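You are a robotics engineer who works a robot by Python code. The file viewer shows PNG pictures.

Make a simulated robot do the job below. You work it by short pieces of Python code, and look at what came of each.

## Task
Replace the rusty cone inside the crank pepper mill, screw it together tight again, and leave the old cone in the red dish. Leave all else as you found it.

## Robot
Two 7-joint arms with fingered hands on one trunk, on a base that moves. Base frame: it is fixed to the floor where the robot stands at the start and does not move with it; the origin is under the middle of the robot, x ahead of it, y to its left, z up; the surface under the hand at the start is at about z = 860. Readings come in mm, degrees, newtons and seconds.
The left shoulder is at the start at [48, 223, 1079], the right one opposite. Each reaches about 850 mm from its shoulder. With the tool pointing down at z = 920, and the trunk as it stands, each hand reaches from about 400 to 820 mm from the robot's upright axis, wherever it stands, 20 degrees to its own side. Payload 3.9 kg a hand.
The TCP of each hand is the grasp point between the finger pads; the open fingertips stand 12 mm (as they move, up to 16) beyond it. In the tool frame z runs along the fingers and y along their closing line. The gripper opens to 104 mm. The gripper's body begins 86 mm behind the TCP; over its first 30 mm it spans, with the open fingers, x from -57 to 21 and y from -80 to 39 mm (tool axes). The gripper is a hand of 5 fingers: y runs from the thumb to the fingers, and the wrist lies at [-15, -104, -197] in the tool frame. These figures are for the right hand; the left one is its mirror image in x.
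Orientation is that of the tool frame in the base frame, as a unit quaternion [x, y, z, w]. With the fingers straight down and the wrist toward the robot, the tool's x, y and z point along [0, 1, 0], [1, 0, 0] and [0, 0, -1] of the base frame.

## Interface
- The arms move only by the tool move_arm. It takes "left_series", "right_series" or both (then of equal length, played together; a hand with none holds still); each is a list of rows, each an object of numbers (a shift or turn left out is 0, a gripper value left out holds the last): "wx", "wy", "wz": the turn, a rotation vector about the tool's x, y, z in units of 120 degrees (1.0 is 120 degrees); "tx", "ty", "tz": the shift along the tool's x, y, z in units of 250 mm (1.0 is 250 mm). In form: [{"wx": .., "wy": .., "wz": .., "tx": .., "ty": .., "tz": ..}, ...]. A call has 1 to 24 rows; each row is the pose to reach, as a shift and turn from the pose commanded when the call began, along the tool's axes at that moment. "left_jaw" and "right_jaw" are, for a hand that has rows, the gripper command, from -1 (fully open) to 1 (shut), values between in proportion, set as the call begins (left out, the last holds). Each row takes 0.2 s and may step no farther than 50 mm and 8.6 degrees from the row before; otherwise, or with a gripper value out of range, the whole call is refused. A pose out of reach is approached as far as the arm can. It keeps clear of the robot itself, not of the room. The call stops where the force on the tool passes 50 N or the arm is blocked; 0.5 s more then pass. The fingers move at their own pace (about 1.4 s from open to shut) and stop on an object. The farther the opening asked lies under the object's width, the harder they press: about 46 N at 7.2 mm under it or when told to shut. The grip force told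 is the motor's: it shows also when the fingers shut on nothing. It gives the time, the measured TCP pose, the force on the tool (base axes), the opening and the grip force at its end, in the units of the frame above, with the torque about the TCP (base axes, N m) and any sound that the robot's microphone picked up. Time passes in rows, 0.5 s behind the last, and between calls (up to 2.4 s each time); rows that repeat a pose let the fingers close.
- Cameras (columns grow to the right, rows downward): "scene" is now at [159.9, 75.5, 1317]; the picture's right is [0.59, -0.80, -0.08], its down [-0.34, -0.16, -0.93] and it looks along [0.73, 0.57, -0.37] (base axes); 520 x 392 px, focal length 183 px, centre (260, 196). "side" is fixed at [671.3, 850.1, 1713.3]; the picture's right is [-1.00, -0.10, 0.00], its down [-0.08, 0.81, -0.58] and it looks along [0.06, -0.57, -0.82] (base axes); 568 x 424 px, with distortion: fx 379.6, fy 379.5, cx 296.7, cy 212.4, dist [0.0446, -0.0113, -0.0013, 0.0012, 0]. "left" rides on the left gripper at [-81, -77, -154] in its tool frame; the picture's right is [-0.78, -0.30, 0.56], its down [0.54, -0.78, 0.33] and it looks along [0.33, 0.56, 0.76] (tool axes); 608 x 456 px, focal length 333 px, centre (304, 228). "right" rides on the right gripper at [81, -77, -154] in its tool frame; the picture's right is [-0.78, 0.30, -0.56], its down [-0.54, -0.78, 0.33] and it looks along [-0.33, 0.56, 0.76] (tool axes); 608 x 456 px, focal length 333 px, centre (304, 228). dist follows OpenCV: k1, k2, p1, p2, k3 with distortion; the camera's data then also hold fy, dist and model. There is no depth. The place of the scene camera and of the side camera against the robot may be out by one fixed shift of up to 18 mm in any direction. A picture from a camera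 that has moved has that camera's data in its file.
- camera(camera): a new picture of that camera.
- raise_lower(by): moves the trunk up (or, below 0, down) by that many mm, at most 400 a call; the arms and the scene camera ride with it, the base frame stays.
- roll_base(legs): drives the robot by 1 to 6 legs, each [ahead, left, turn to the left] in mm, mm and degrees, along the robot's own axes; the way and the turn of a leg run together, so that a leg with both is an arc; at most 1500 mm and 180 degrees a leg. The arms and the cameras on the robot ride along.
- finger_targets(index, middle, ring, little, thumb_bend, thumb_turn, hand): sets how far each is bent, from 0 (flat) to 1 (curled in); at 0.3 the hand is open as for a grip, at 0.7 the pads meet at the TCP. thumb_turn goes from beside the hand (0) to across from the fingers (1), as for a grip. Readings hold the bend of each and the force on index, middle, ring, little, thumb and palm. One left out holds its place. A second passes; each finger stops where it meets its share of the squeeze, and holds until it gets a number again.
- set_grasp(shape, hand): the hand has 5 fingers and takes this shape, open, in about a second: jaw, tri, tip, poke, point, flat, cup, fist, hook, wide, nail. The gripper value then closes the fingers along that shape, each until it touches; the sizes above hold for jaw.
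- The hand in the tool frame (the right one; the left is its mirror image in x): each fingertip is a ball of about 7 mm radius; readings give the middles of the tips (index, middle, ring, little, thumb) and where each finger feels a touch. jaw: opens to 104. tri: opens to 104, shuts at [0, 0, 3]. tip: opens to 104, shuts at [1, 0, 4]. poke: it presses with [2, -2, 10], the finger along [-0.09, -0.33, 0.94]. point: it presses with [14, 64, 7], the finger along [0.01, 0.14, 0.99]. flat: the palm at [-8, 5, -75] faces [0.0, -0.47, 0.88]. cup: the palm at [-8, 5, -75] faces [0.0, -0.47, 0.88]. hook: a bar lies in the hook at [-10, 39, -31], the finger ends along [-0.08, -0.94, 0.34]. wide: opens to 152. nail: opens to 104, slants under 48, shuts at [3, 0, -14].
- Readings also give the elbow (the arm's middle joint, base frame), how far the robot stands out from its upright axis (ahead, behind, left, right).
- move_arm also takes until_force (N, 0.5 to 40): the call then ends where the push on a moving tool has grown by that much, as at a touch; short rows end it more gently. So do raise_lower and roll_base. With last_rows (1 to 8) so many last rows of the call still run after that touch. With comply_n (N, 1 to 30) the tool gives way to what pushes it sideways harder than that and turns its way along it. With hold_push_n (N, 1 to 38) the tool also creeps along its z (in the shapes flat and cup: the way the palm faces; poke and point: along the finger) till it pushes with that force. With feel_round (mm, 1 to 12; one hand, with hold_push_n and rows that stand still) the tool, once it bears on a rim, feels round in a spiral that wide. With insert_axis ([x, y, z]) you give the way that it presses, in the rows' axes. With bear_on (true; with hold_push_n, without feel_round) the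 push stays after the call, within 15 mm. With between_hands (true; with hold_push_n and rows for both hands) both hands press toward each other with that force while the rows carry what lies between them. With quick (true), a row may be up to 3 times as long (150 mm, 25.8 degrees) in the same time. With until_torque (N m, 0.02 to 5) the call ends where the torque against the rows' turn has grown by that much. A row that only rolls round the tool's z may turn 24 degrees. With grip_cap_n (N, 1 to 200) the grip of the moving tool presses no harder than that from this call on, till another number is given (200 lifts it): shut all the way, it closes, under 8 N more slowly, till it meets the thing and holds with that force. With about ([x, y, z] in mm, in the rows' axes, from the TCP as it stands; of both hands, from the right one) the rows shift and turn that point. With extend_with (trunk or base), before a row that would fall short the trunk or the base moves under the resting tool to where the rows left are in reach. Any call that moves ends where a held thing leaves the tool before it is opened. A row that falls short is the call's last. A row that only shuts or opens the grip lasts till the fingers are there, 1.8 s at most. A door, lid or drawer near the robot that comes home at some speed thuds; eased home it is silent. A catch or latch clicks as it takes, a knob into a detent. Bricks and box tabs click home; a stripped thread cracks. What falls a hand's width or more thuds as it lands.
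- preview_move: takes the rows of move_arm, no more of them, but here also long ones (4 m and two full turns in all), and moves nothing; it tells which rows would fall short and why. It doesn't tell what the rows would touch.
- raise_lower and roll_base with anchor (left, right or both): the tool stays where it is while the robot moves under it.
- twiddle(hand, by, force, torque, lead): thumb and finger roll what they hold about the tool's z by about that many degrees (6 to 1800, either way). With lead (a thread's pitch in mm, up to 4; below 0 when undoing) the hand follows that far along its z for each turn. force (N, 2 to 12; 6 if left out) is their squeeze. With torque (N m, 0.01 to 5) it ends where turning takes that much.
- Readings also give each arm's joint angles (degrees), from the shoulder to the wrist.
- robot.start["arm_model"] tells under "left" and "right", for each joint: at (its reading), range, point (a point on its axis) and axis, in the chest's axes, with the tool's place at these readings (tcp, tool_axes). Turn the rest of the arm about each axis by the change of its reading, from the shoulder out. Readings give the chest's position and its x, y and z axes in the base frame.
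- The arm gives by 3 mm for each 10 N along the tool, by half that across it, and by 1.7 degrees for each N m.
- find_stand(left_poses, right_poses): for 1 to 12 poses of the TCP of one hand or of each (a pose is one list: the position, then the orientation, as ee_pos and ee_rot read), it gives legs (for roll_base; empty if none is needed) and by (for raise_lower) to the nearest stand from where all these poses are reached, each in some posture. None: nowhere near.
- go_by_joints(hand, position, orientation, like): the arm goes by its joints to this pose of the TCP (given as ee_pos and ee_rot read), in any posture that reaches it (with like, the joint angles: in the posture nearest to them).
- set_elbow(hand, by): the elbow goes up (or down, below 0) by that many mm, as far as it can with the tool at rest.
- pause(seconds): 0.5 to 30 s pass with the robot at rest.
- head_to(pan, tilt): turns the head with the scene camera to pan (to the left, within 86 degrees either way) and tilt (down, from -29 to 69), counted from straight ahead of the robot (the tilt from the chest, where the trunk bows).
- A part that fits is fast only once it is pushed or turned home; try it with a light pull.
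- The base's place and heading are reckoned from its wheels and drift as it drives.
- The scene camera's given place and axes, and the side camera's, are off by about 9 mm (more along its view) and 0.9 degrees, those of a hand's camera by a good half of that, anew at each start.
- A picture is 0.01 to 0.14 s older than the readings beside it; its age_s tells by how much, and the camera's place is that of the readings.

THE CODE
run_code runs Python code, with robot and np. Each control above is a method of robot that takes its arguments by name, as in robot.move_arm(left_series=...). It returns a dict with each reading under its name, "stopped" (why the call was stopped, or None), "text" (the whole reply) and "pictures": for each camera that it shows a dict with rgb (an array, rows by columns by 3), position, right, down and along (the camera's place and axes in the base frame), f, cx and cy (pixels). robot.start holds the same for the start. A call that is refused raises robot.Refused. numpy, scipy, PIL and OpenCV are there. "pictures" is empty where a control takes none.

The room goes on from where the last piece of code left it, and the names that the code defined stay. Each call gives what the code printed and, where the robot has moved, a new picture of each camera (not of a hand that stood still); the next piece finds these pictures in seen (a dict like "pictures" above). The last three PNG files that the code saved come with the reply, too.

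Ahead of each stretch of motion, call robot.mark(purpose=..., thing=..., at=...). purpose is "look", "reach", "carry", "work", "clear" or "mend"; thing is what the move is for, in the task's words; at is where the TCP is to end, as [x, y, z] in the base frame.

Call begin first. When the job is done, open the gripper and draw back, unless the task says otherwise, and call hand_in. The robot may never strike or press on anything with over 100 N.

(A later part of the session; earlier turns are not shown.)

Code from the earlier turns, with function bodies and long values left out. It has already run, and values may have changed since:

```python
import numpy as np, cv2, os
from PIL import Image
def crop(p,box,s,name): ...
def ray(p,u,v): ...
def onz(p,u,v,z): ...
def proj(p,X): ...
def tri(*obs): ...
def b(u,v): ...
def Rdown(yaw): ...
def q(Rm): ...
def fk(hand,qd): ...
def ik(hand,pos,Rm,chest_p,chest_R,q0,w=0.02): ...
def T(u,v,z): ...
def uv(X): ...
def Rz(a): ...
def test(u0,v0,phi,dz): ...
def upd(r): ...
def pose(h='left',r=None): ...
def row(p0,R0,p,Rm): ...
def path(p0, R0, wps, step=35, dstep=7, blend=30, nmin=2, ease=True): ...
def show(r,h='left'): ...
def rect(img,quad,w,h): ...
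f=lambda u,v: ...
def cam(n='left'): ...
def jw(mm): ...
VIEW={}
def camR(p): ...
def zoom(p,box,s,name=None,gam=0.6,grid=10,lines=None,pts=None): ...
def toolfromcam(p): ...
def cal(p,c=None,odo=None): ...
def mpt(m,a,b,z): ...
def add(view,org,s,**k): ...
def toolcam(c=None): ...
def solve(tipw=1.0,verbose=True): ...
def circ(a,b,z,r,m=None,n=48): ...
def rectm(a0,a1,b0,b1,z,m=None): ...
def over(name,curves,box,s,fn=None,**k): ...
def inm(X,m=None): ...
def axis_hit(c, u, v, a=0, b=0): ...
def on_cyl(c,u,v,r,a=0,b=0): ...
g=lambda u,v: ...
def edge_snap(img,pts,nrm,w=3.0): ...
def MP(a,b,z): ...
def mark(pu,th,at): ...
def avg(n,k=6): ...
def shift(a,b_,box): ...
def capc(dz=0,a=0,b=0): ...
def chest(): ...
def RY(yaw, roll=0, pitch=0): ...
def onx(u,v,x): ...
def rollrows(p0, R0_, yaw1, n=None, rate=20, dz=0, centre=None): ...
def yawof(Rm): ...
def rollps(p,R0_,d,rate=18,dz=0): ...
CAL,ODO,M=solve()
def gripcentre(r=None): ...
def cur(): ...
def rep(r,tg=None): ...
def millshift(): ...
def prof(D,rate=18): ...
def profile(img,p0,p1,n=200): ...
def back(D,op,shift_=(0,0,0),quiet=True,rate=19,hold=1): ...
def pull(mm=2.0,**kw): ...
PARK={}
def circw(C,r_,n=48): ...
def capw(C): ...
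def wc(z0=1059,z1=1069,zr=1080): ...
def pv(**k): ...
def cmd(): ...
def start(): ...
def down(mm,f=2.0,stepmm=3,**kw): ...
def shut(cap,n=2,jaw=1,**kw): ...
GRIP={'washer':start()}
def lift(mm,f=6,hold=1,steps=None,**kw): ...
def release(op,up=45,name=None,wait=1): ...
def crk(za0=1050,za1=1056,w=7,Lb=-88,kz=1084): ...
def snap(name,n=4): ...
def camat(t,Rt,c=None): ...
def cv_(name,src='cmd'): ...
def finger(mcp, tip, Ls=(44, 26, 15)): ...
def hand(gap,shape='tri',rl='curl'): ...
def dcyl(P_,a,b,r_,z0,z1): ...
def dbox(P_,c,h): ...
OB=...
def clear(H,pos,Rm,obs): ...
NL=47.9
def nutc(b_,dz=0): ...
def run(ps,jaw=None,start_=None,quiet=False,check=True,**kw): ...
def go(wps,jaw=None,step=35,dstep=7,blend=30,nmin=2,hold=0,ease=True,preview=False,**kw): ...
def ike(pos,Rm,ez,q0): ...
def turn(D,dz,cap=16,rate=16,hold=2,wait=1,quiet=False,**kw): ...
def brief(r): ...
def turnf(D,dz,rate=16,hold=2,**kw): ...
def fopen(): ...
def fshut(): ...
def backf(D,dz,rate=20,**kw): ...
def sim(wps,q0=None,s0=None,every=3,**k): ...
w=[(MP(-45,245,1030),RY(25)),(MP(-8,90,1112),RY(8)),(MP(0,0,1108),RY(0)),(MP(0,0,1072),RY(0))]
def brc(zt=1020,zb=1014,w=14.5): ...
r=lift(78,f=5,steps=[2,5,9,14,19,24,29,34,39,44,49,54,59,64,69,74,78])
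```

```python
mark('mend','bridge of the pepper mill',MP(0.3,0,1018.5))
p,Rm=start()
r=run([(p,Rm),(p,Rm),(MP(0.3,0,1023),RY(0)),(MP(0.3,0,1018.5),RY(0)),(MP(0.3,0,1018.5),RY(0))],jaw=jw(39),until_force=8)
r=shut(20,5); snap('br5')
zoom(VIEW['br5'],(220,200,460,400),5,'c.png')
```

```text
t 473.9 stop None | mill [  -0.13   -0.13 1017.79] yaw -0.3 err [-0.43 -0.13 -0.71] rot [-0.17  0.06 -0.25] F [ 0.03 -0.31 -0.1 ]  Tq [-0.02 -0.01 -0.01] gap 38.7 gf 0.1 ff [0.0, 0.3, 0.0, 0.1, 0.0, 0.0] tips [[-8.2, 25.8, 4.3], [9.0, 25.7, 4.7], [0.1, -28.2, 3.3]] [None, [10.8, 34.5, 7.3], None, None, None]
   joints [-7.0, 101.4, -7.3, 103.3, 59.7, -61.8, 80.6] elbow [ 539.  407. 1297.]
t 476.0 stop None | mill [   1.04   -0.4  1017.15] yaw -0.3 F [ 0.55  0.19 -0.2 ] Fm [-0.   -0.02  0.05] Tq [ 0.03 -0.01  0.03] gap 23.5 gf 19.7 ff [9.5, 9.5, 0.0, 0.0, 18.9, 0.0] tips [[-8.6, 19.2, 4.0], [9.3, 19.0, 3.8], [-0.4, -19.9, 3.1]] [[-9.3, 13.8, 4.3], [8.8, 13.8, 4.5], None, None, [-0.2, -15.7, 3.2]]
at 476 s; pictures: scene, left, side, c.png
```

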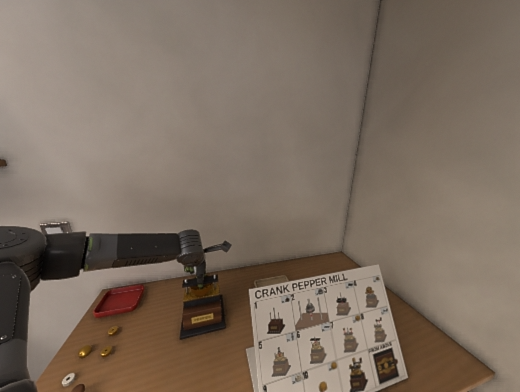

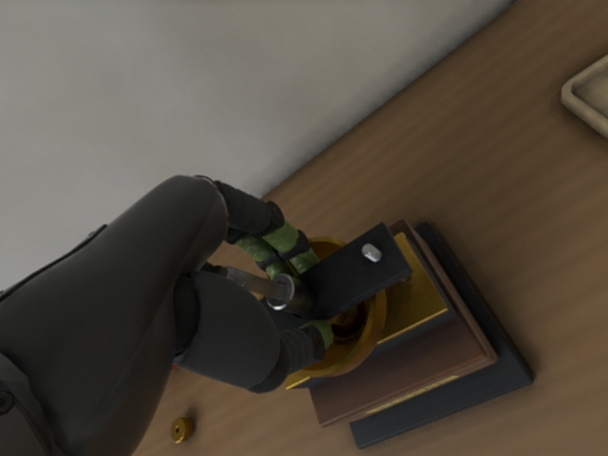

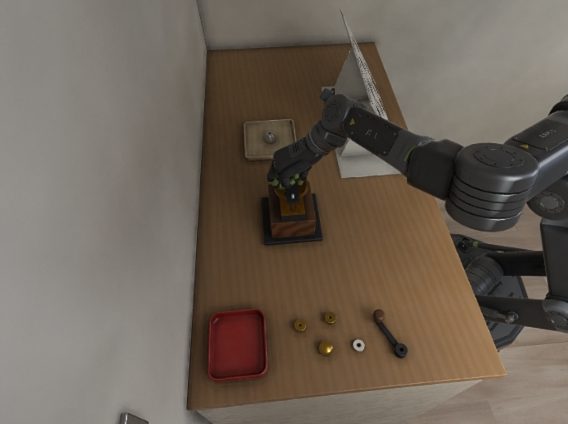

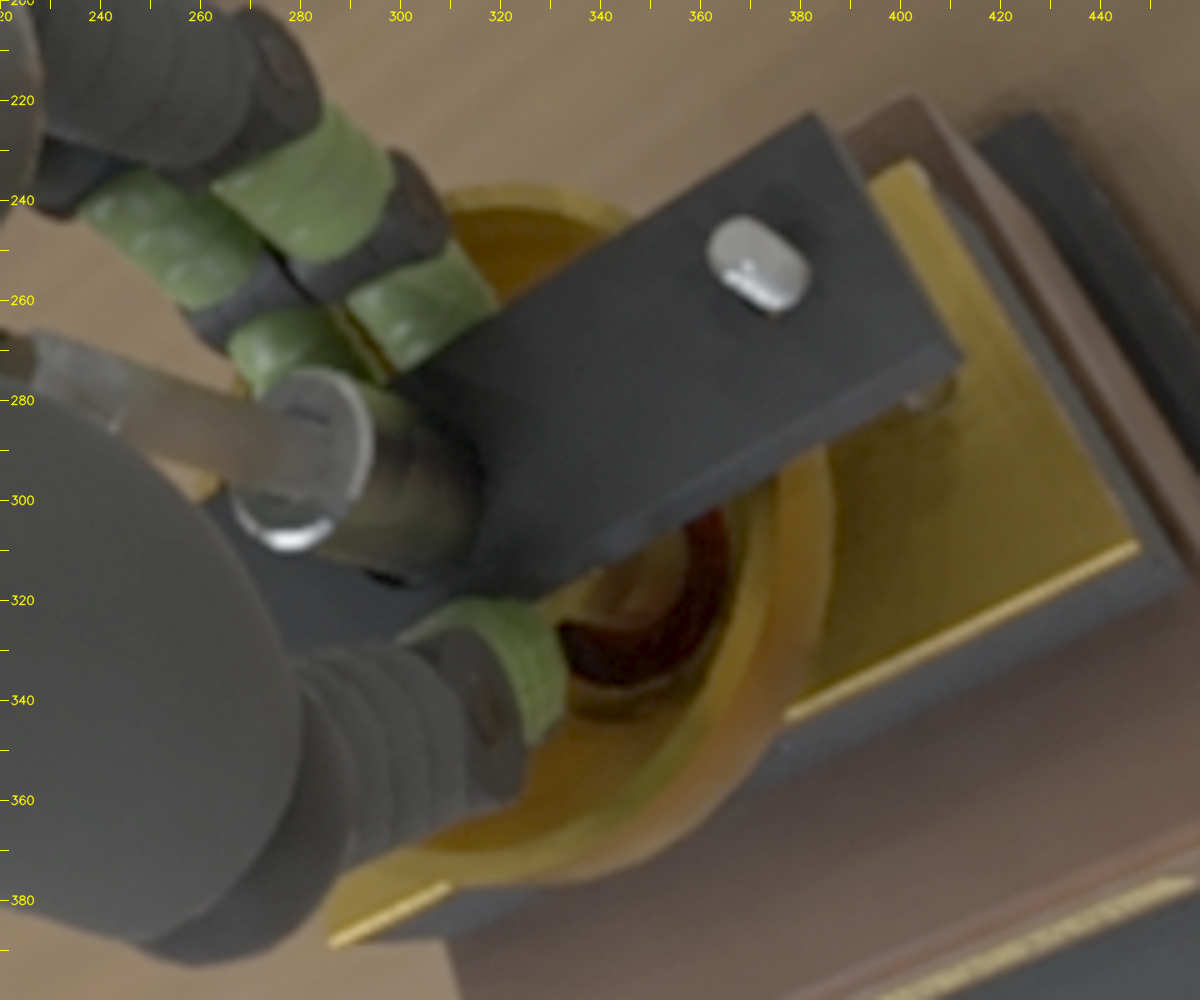

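```python
GRIP['bridge']=start()
mark('work','bridge of the pepper mill',MP(0,0,1026))
for i in range(5):
    r=upd(robot.move_arm(left_series=[dict(tz=-1.5/250)]*2)); rep(r)
    if r['left_ft_force'][2]<-12 or (i>=1 and r['left_ft_force'][2]>-2.0): break
snap('br6')
Image.fromarray(np.hstack([zoom(VIEW['br5'],(220,200,460,400),3),zoom(VIEW['br6'],(220,200,460,400),3)])).save('c.png')
```

```text
t 476.5 stop None | mill [   0.59   -0.48 1019.3 ] yaw -0.3 F [ 0.48  0.31 -0.8 ]  Tq [0.01 0.01 0.02] gap 23.3 gf 20.0 ff [9.4, 9.5, 0.0, 0.0, 18.6, 0.0] tips [[-8.6, 19.2, 4.0], [9.3, 19.0, 3.8], [-0.4, -19.9, 3.1]] [[-8.7, 15.6, 4.1], [9.0, 14.2, 3.7], None, None, [0.0, -15.5, 2.9]]
t 477.2 stop None | mill [   0.15    0.11 1019.72] yaw -0.3 F [-0.28 -0.35 -1.8 ]  Tq [ 0.01 -0.01  0.02] gap 23.3 gf 20.0 ff [9.5, 9.6, 0.0, 0.1, 18.7, 0.1] tips [[-8.6, 19.2, 4.0], [9.3, 19.0, 3.8], [-0.4, -19.9, 3.1]] [[-8.8, 15.1, 4.1], [9.3, 14.0, 3.9], None, None, [-0.6, -15.5, 2.6]]
at 477 s; pictures: scene, side, c.png
```

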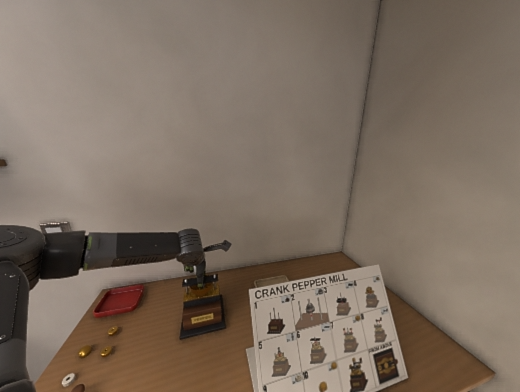

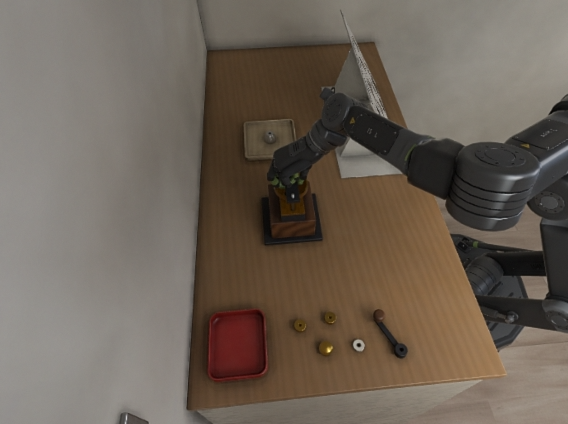

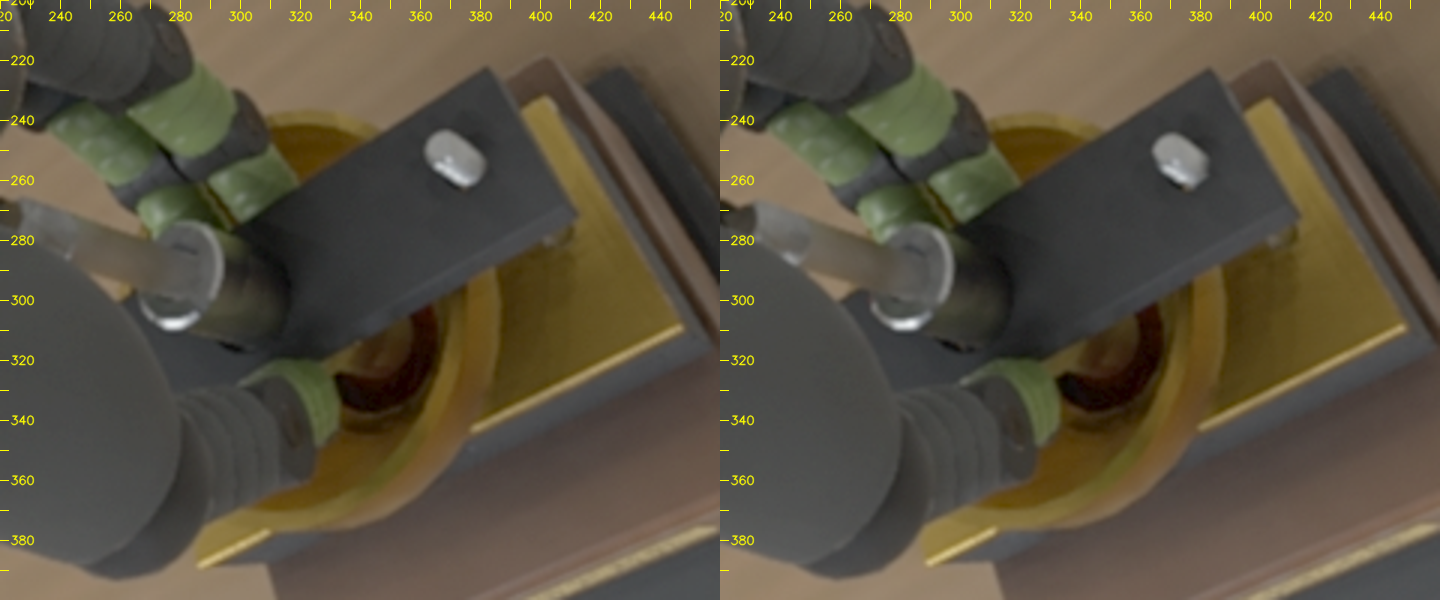

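```python
for k,uvp in (('nutL_parked',(260+(1058-650)/5,250+311/5)),('nutR_parked',(260+(1070-650)/5,250+306/5))):
    print(k,inm(onz(cv_(k),*uvp,875.5)))
print(inm(onz(cv_('nutR_parked'),337.5,217.5,875.5)))
s1=(MP(0.3,0,1100),RY(0))
for yw in (-72,84):
    print(yw); w=[(MP(0,40,1110),RY(yw*.1)),(MP(-20,230,1050),RY(yw*.75)),(MP(-25,288,950),RY(yw)),(MP(-25,288,890),RY(yw))]
    sim(w,s0=s1,step=35,blend=[30,50,30])
```

```text
nutL_parked [  9.77 292.1  875.5 ]
nutR_parked [-59.7  280.77 875.5 ]
[  8.99 291.2  875.5 ]
-72
   [   0.   15. 1104.] [  9. 110. -15. 103.  73. -63.  69.] 0.0 [ 515.  421. 1348.]
   [  -6.   95. 1093.] [ 32. 119. -49. 103.  91. -40.  34.] 0.0 [ 458.  466. 1373.]
   [ -14.  177. 1067.] [ 58. 120. -74.  93. 118. -42. -20.] 0.0 [ 426.  510. 1324.]
   [ -22.  249. 1017.] [ 76. 118. -91.  77. 133. -56. -62.] 0.0 [ 426.  521. 1273.]
   [-25. 288. 925.] [  91.  110. -116.   58.  145.  -63.  -91.] 0.0 [ 457.  503. 1231.]
   [-25. 288. 890.] [  97.  108. -128.   55.  150.  -60.  -96.] 0.0 [ 468.  494. 1218.]
84
   [   0.   15. 1104.] [  5. 109. -11. 103.  71. -68.  75.] 0.0 [ 521.  416. 1343.]
   [  -5.   88. 1095.] [ 15. 115. -27. 105.  72. -70.  91.] 0.0 [ 497.  431. 1370.]
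   [ -13.  159. 1072.] [ 17. 118. -38. 104.  74. -73. 106.] 0.0 [ 485.  436. 1381.]
   [ -19.  225. 1043.] [ 17. 117. -46.  99.  78. -75. 118.] 0.0 [ 487.  437. 1376.]
   [-24. 281. 959.] [ 14. 109. -54.  89.  79. -74. 131.] 0.0 [ 511.  435. 1330.]
   [-25. 288. 890.] [ 12. 100. -56.  83.  75. -71. 135.] 0.0 [ 527.  431. 1282.]
at 477 s; pictures: none, as the robot has not moved
```

```python
mark('carry','bridge of the pepper mill',MP(-25,286.4,882))
r=lift(79,f=6,steps=[3,7,11,15,19,23,28,33,38,43,48,53,58,63,68,73,79],hold=0); snap('br7')
if not r['stopped']:
    w=[(MP(0,40,1108),RY(8)),(MP(-20,230,1050),RY(68)),(MP(-25,286.4,950),RY(90)),(MP(-25,286.4,900),RY(90))]
    r=go(w,step=38,dstep=8,blend=[30,50,30],hold=1); snap('br8')
    Image.fromarray(np.hstack([zoom(VIEW['br7'],(220,200,460,400),3),zoom(VIEW['br8'],(200,200,440,400),3)])).save('c.png')
```

```text
t 481.2 stop None | mill [  -0.84    0.86 1101.85] yaw -0.3 err [-1.13  0.83  2.15] rot [-0.15  0.06 -0.32] F [-0.31 -0.03 -1.4 ]  Tq [ 0.02 -0.    0.01] gap 23.3 gf 20.3 ff [9.6, 9.2, 0.0, 0.0, 18.8, 0.1] tips [[-8.6, 19.2, 4.0], [7.9, 19.1, 3.7], [-0.8, -19.9, 2.9]] [[-8.5, 14.0, 3.7], [7.8, 15.3, 4.1], None, None, [-1.0, -16.0, 3.3]]
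   joints [2.4, 108.6, -7.8, 102.8, 71.3, -66.4, 73.6] elbow [ 522.  414. 1346.]
t 484.8 stop None | mill [-26.12 286.42 898.69] yaw 89.9 err [-1.12  0.02 -1.31] rot [-0.08 -0.06 -0.09] F [-0.27 -0.76 -1.  ]  Tq [-0.02 -0.04  0.05] gap 23.3 gf 20.1 ff [10.1, 8.5, 0.1, 0.1, 18.4, 0.0] tips [[-8.6, 19.2, 4.0], [7.9, 19.1, 3.7], [-2.0, -21.0, 3.2]] [[-8.4, 15.0, 2.8], [8.1, 14.6, 4.0], None, None, [-0.8, -16.8, 3.3]]
   joints [13.1, 99.7, -54.5, 81.7, 77.6, -75.8, 137.2] elbow [ 528.  433. 1287.]
at 485 s; pictures: scene, left, side, c.png
```

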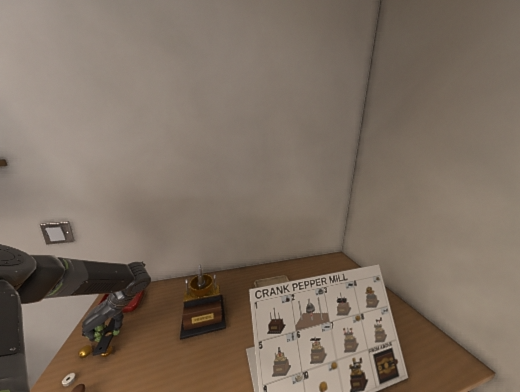

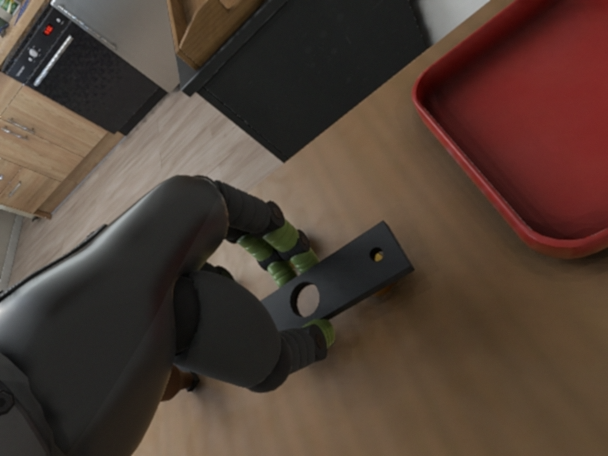

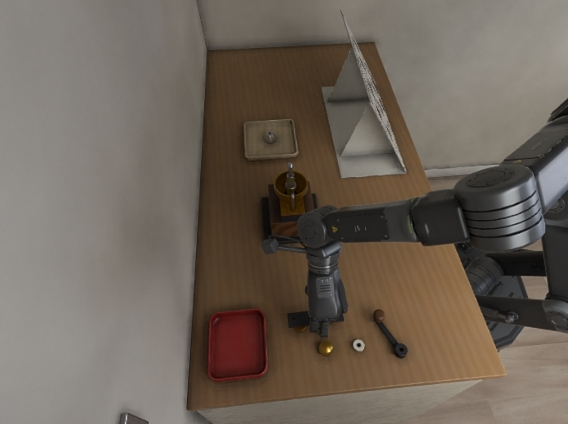

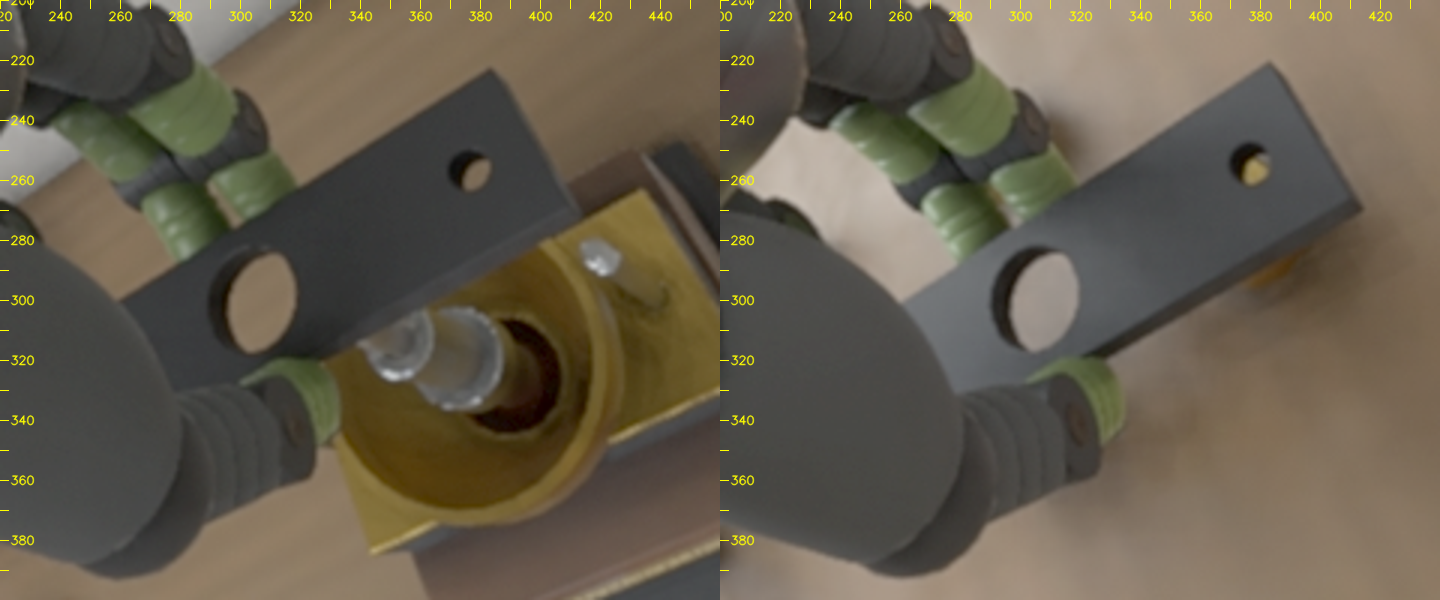

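```python
r=down(24,1.8,2.0); PARK['bridge']=start(); print(inm(PARK['bridge'][0])); snap('br_down')
if 877<PARK['bridge'][0][2]<887:
    mark('clear','bridge of the pepper mill',PARK['bridge'][0]+[0,0,45])
    r=release(42,name='br_parked',wait=2)
    Image.fromarray(np.hstack([zoom(VIEW['br_down'],(220,200,460,400),3),zoom(VIEW['br_parked'],(220,200,460,400),3)])).save('c.png')
```

```text
t 487.8 stop stopped in row 12 (left hand): the force on the tool changed by as much as was asked; the commanded pose now lies on the row's line, as far along as the tool got | mill [-26.23 285.79 880.76] yaw 89.9 err [-1.28 -0.6   4.06] rot [-0.1   0.01 -0.12] F [-0.56 -0.7  -0.9 ]  Tq [ 0.04 -0.02 -0.03] gap 23.3 gf 19.7 ff [10.1, 8.7, 0.0, 0.0, 18.8, 0.0] tips [[-8.6, 19.2, 4.0], [7.9, 19.1, 3.7], [-1.3, -20.2, 2.9]] [[-8.4, 14.0, 3.6], [8.2, 14.5, 4.4], None, None, [-1.0, -15.7, 3.7]]
   > stopped in row 12 (left hand): the force on the tool changed by as much as was asked; the commanded pose now lies on the row's line, as far along as the tool got
   joints [12.5, 97.3, -54.7, 80.0, 76.3, -74.9, 137.7] elbow [ 529.  428. 1268.]
[-24.95 286.38 879.7 ]
t 490.2 stop None | mill [-25.53 287.59 923.94] yaw 89.9 err [-0.58  1.2  -0.76] rot [-0.13 -0.08 -0.07] F [ 0.22  0.06 -1.1 ]  Tq [ 0.01  0.01 -0.01] gap 41.2 gf 0.1 ff [0.0, 0.0, 0.1, 0.0, 0.1, 0.1] tips [[-9.0, 27.4, 4.3], [7.6, 27.9, 4.4], [-0.1, -29.4, 2.7]] 
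   joints [13.8, 102.8, -54.1, 83.2, 79.5, -76.7, 135.8] elbow [ 523.  433. 1297.]
at 490 s; pictures: scene, left, side, c.png
```

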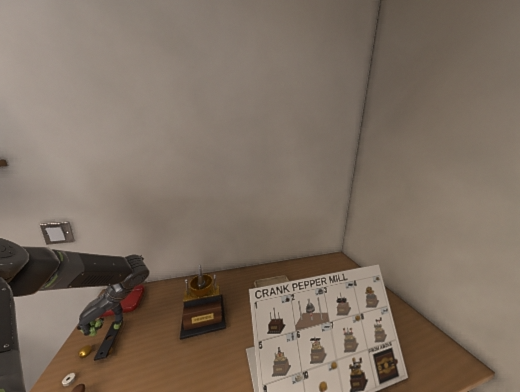

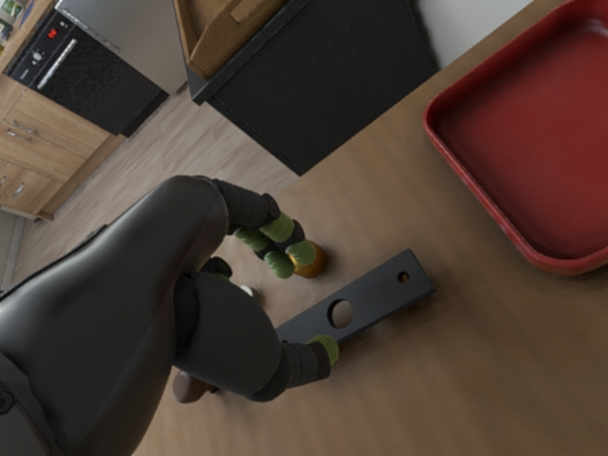

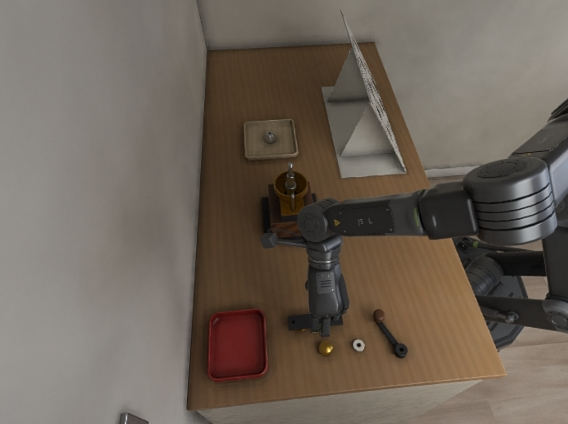

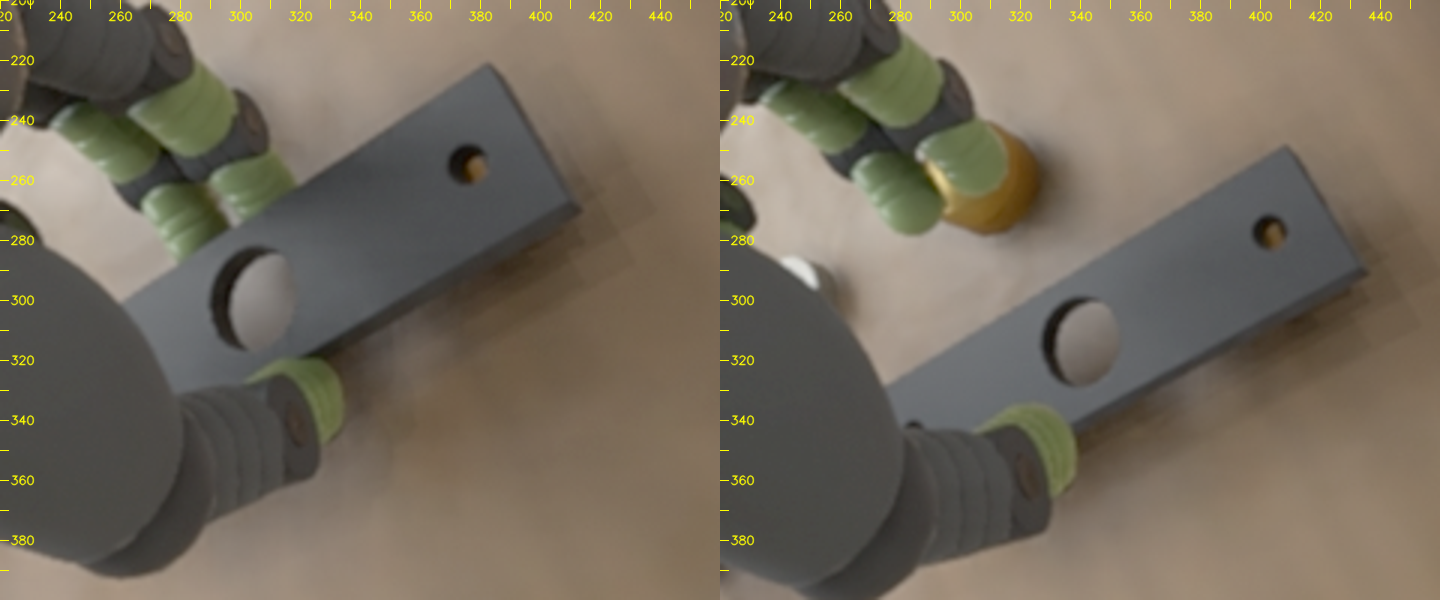

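```python
OB['rodL']=lambda P_:dcyl(P_,0,48,3,940,1029.5);OB['rodR']=lambda P_:dcyl(P_,0,-48,3,940,1029.5)
rods=['rod','rodL','rodR']
def scan(H,pinch,z,obs,yaws,rolls,pitches=(0,),b_=0):
    out=[]
    for yaw in yaws:
        for roll in rolls:
            for pit in pitches:
                Rm=RY(yaw,roll,pit); pos=MP(0,b_,z)-Rm@np.array(pinch)
                c=min(clear(H,pos+[0,0,dz],Rm,obs)[0] for dz in (0,))
                out.append((c[0],yaw,roll,pit,c[1],c[2]))
    return out
def table(out,yaws,rolls):
    print('      '+''.join('%12d'%x for x in rolls))
    for y in yaws: print('%5d '%y+''.join('%6.0f %-5s'%(o[0],o[4][-1]+o[5][:3]) for o in out if o[1]==y))
ys=list(range(-90,91,15)); rs=[-45,-35,0,15,20,25,30,35,45]
print('hopper tri');table(scan(hand(92),(0,0,4),1004,rods,ys,rs),ys,rs)
print('cone tip');table(scan(hand(44,'tip'),(0,0,3.5),951,rods,ys,rs),ys,rs)
print('cone tri');table(scan(hand(44,'tri'),(0,0,3.5),954,rods,ys,rs),ys,rs)
c7=cv_('br7')
over('br7',[circ(0,0,1011,40),circ(0,0,1011,36.5),circ(0,0,1042,9.2),circ(0,0,1012.5,12.5),circ(0,0,1006,12.5),circ(0,0,972,17),rectm(-M['hw'],M['hw'],-60,60,M['zh']),circ(0,-NL,1029.5,2.2)],(310,245,480,400),7,'a.png')
over('nutL2',[circ(0,0,1011,40),circ(0,0,1011,36.5),rectm(-M['hw'],M['hw'],-60,60,M['zh']),rectm(-M['hw'],M['hw'],-60,60,942)],(300,160,480,380),5,'b.png')
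over('L1',[circ(0,0,1011,40),circ(0,0,1000,38.5),circ(0,0,990,35),circ(0,0,980,28),circ(0,0,972,20),rectm(-M['hw'],M['hw'],-60,60,M['zh']),rectm(-M['hw'],M['hw'],-60,60,942)],(325,15,435,130),10,'c.png')
```

```text
hopper tri
               -45         -35           0          15          20          25          30          35          45
  -90     -6 Rmid    -12 dlit     -5 Lthu     -7 Rind     -8 Rind     -8 Rind     -7 Rind     -6 Rind     -6 Rind 
  -75     -7 Rmid    -12 dlit     -6 Rind     -2 Rind     -2 Rind     -2 Rind     -2 Rind     -1 Rind     -1 Lthu 
  -60     -2 Rind    -12 dlit      5 dpal      9 dpal      8 Lthu      7 Lthu      5 Lthu      4 Lthu      3 Lthu 
  -45     -2 dlit    -12 dlit      5 dpal      9 dpal     14 dpal     18 Lthu     16 Lthu     14 Lthu     11 Lthu 
  -30     -2 dlit    -12 dlit      5 dpal      9 dpal      9 Lrin      8 Lrin      8 Lrin      8 Lrin      9 Lrin 
  -15     -2 dlit    -12 dlit      5 dpal      6 Lrin      2 Lrin     -2 Lrin     -4 Lrin     -4 Lrin     -3 Lrin 
    0     -2 dlit    -12 dlit      5 dpal      4 Lrin      0 Lrin     -4 Lrin     -8 Lrin    -10 Lrin     -9 Lrin 
   15     -2 dlit    -12 dlit      5 dpal      1 Lrin     -3 Lrin     -7 Lrin    -10 Lrin    -11 Lrin    -10 Lrin 
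   30     -2 dlit    -12 dlit      5 dpal     -2 Lrin     -6 Lrin     -9 Lrin     -8 Lrin     -7 Lrin     -5 Lrin 
   45     -2 dlit    -12 dlit      5 dpal      3 Lrin      2 Lrin      3 Lrin      4 Lmid      2 Lmid      1 Lmid 
   60     -2 dlit    -12 dlit      5 dpal     -1 Lmid     -3 Lmid     -4 Lmid     -4 Lmid     -4 Lmid     -2 Lmid 
   75     -2 dlit    -12 dlit     -6 Lmid     -6 Lmid     -5 Lmid     -4 Lmid     -4 Lmid     -5 Lind     -7 Lind 
   90     -6 Lmid    -12 dlit     -5 Rthu     -7 Lind     -8 Lind     -8 Lind     -7 Lind     -6 Lind     -6 Lind 
cone tip
               -45         -35           0          15          20          25          30          35          45
  -90     -3 dlit    -11 dlit    -15 dpal     -5 Rind     -2 Rind     -1 Rind     -0 Rind      0 Rind      1 Rind 
  -75     -4 Rind    -11 dlit    -15 dpal    -14 Lthu    -10 Lthu     -7 Lthu     -6 Lthu     -5 Lthu     -4 Lthu 
  -60    -12 Rind    -11 dlit    -15 dpal    -15 Lthu    -18 Lthu    -16 Lthu    -14 Lthu    -12 Lthu    -12 Lthu 
  -45     -8 Rmid    -11 dlit    -15 dpal     -5 Lthu    -11 Lthu    -14 Lthu    -11 Lthu     -9 Lthu     -6 Lthu 
  -30    -10 Rpal    -12 Rpal    -15 dpal      0 dpal     -0 Lthu     -4 Lthu     -5 Lthu     -3 Lthu      1 Lthu 
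  -15     -9 Rpal    -12 Rpal    -15 dpal     -3 Llit     -4 Lrin     -4 Lrin     -4 Lrin     -4 Lrin     -4 Lrin 
    0     -5 Rpal    -11 dlit    -15 dpal     -9 Llit     -5 Llit     -8 Lpal     -9 Lpal     -9 Lrin    -10 Lrin 
   15     -3 dlit    -11 dlit    -15 dpal     -9 Lpal    -10 Lpal    -12 Lpal    -13 Lpal    -12 Lpal    -10 Lrin 
   30     -3 dlit    -11 dlit    -15 dpal    -12 Lrin    -13 Lpal    -12 Lpal    -11 Lpal    -12 Lpal     -8 Lmid 
   45     -6 Rthu    -11 dlit    -15 dpal     -9 Lmid    -10 Lmid     -9 Lmid     -8 Lind    -11 Lind    -10 Lind 
   60    -12 Rthu    -12 Rthu    -15 dpal     -1 Lmid     -1 Lind     -5 Lind     -8 Lind    -10 Lind    -11 Lind 
   75     -4 Rthu    -11 dlit    -15 dpal     -4 Lind     -7 Lind     -9 Lind     -8 Lind     -7 Lind     -5 Lind 
   90     -3 dlit    -11 dlit    -15 dpal     -5 Lind     -2 Lind     -1 Lind     -0 Lind      0 Lind      1 Lind 
cone tri
               -45         -35           0          15          20          25          30          35          45
  -90     -3 dlit    -11 dlit    -15 dpal     -7 Rind     -6 Rind     -4 Rind     -3 Rind     -2 Rind     -1 Rind 
  -75     -6 Rmid    -11 dlit    -15 dpal    -14 Lthu    -10 Lthu     -7 Lthu     -6 Lthu     -5 Lthu     -4 Lthu 
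  -60    -11 Rmid    -11 dlit    -15 dpal    -15 Lthu    -18 Lthu    -16 Lthu    -14 Lthu    -12 Lthu    -12 Lthu 
  -45    -10 Rmid    -12 Rmid    -15 dpal     -4 Lthu    -10 Lthu    -13 Lthu    -11 Lthu     -9 Lthu     -6 Lthu 
  -30     -8 Rpal    -11 dlit    -15 dpal      0 dpal      1 Lthu     -3 Lthu     -5 Lthu     -3 Lthu      1 Lthu 
  -15     -8 Rpal    -11 dlit    -15 dpal     -3 Llit     -4 Lrin     -4 Lrin     -4 Lrin     -4 Lrin     -4 Lrin 
    0     -4 Rpal    -11 dlit    -15 dpal     -9 Llit     -5 Llit     -6 Lrin     -8 Lrin     -9 Lrin    -10 Lrin 
   15     -3 dlit    -11 dlit    -15 dpal     -7 Lpal     -8 Lpal    -10 Lpal    -10 Lpal    -11 Lrin    -10 Lrin 
   30     -3 dlit    -11 dlit    -15 dpal    -12 Lrin    -11 Lpal    -11 Lpal    -11 Lpal    -12 Lpal     -6 Lrin 
   45     -6 Rthu    -11 dlit    -15 dpal     -9 Lmid    -12 Lmid    -11 Lmid     -9 Lmid    -10 Lind    -10 Lind 
   60    -12 Rthu    -12 Rthu    -15 dpal    -10 Lmid    -11 Lmid    -12 Lmid    -11 Lmid    -10 Lmid    -12 Lind 
   75     -4 Rthu    -11 dlit    -15 dpal     -5 Lmid     -4 Lind     -6 Lind     -8 Lind     -8 Lind     -6 Lind 
   90     -3 dlit    -11 dlit    -15 dpal     -7 Lind     -6 Lind     -4 Lind     -3 Lind     -2 Lind     -1 Lind
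at 490 s; pictures: a.png, b.png, c.png
```

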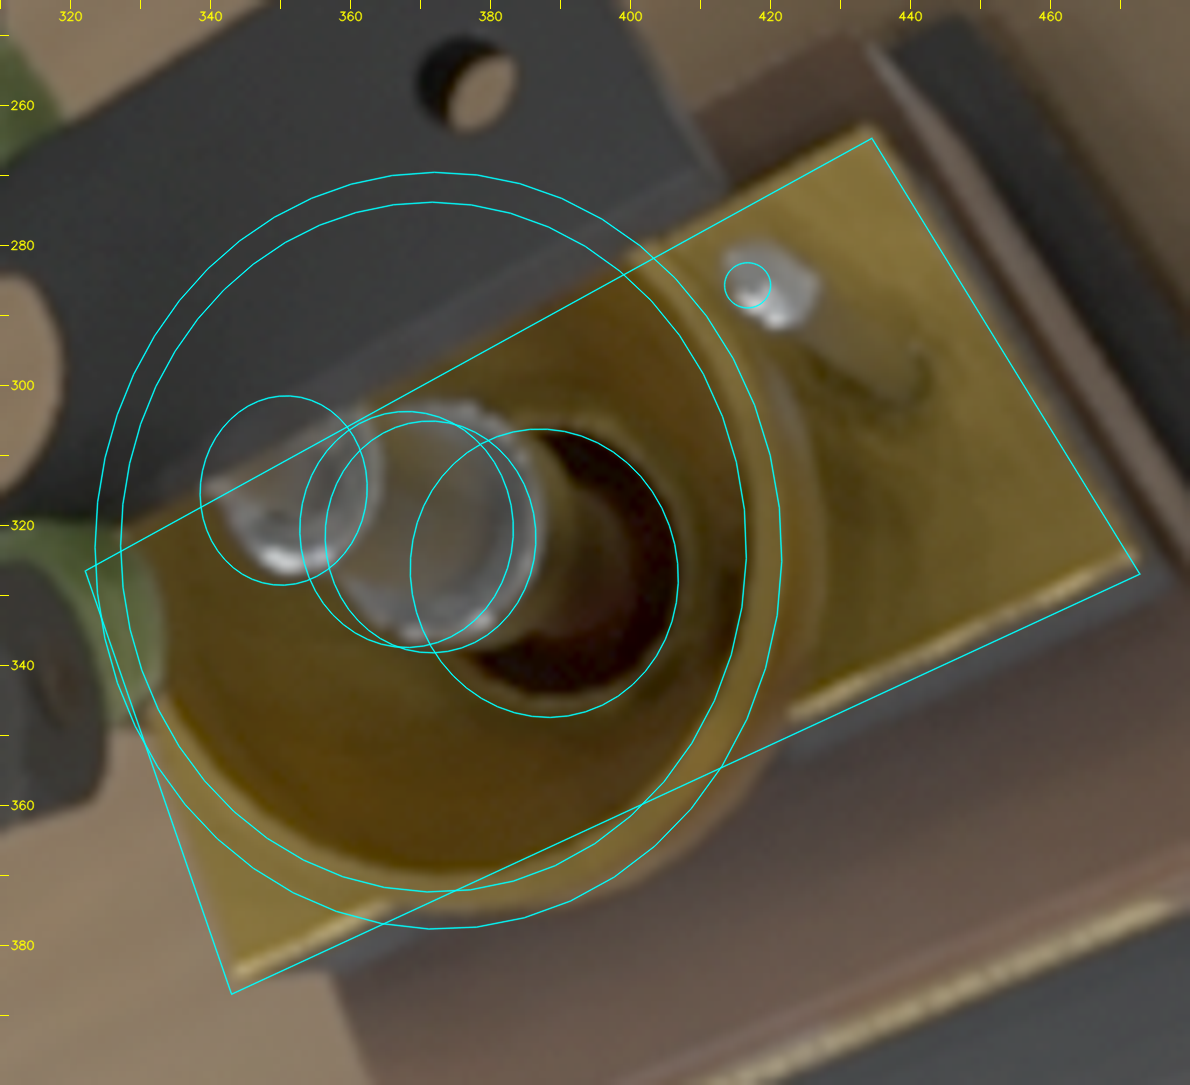

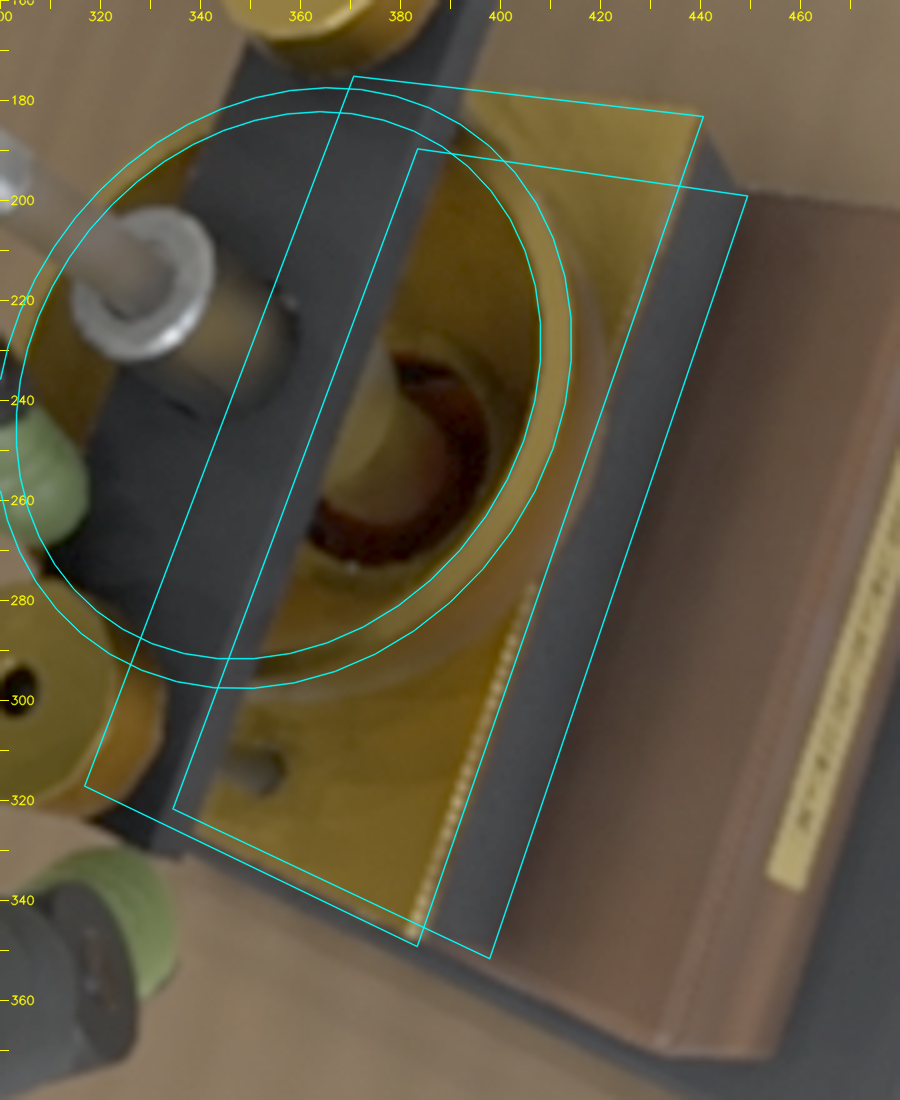

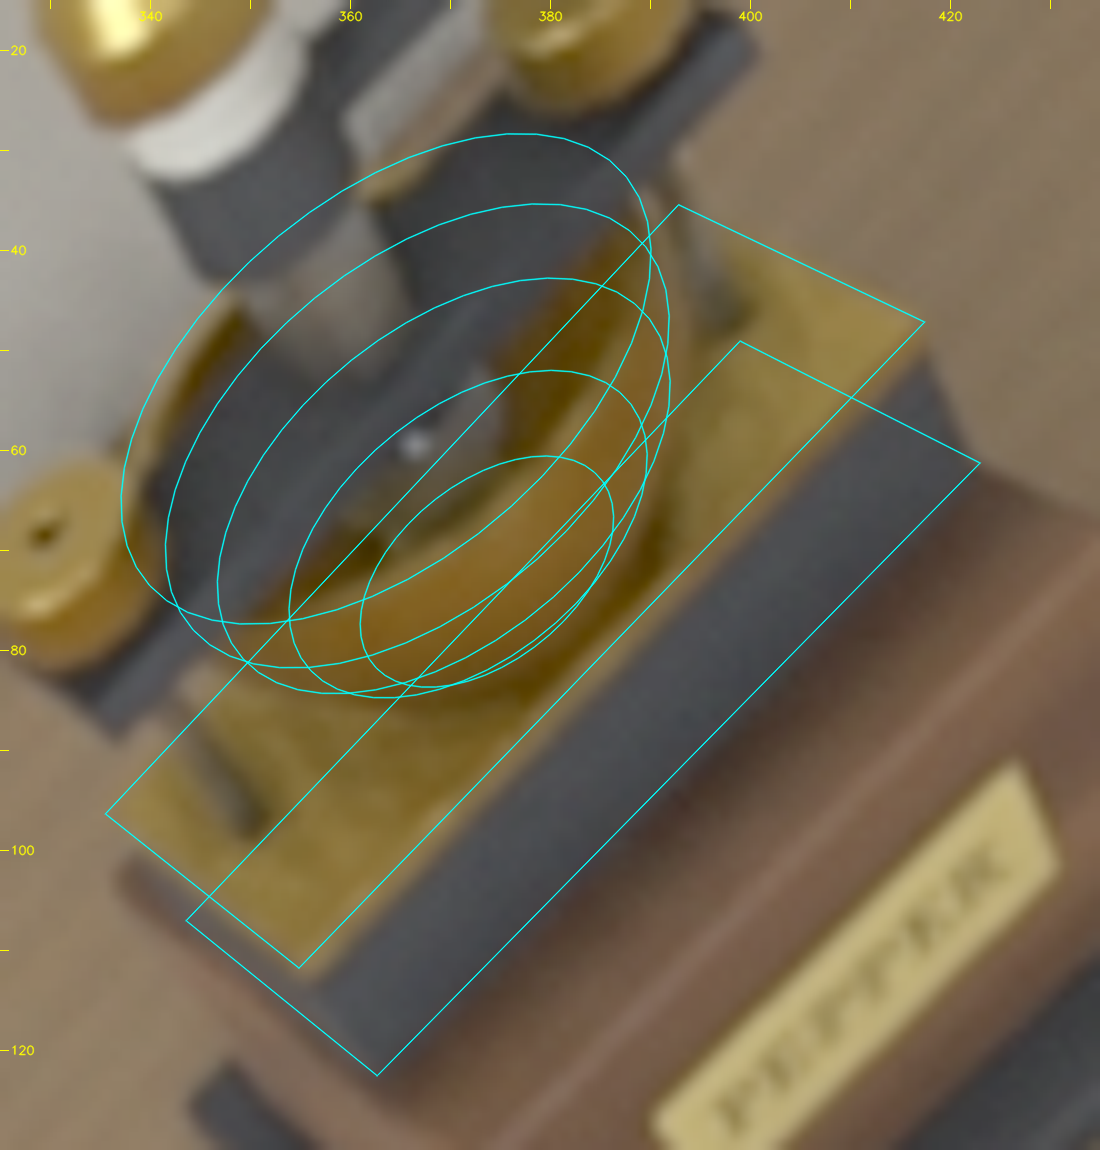

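```python
mark('reach','sleeve of the pepper mill',MP(0,0,1029))
w=[(MP(-22,255,1030),RY(72)),(MP(-5,95,1115),RY(18)),(MP(0,0,1110),RY(0)),(MP(-0.5,0,1062),RY(0))]
r=go(w,step=40,dstep=8,blend=[60,50,12],jaw=jw(36),hold=2); snap('sl1')
r=go([(MP(-0.5,0,1029),RY(0))],step=12,hold=1,until_force=4); snap('sl2')
slc=[circ(0,0,1079.5,3),circ(0,0,1041.5,9.2),circ(0,0,1011,12.5),circ(0,0,1009,40),circ(0,-NL,1029.5,2.2),rectm(-M['hw'],M['hw'],-60,60,M['zh'])]
over('sl1',slc,(250,220,470,400),5.5,'a.png');over('sl2',slc,(220,210,460,400),5,'b.png')
```

```text
t 493.8 stop None | mill [   0.56    0.05 1064.11] yaw 0.2 err [1.06 0.05 2.11] rot [-0.31  0.13  0.18] F [ 0.48  0.31 -0.1 ] Fm [ 0.26 -0.18 -0.03] Tq [-0.02  0.01  0.02] gap 35.4 gf 0.2 ff [0.0, 0.0, 0.0, 0.1, 0.1, 0.0] tips [[-8.2, 25.3, 3.6], [8.8, 24.6, 4.2], [0.3, -27.0, 3.6]] 
   joints [-0.9, 105.4, -8.6, 103.2, 66.2, -64.3, 77.0] elbow [ 530.  411. 1324.]
t 495.6 stop None | mill [  -0.43    0.46 1029.1 ] yaw 0.2 err [0.07 0.46 0.1 ] rot [-0.25  0.19  0.24] F [ 1.22 -0.06 -0.5 ]  Tq [0.02 0.02 0.01] gap 35.4 gf 0.0 ff [0.0, 0.0, 0.0, 0.1, 0.0, 0.0] tips [[-8.2, 25.3, 3.6], [8.8, 24.6, 4.2], [0.3, -27.0, 3.6]] 
   joints [-4.4, 102.1, -8.3, 103.7, 61.2, -63.1, 79.9] elbow [ 535.  410. 1305.]
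at 496 s; pictures: scene, left, side, a.png, b.png
```

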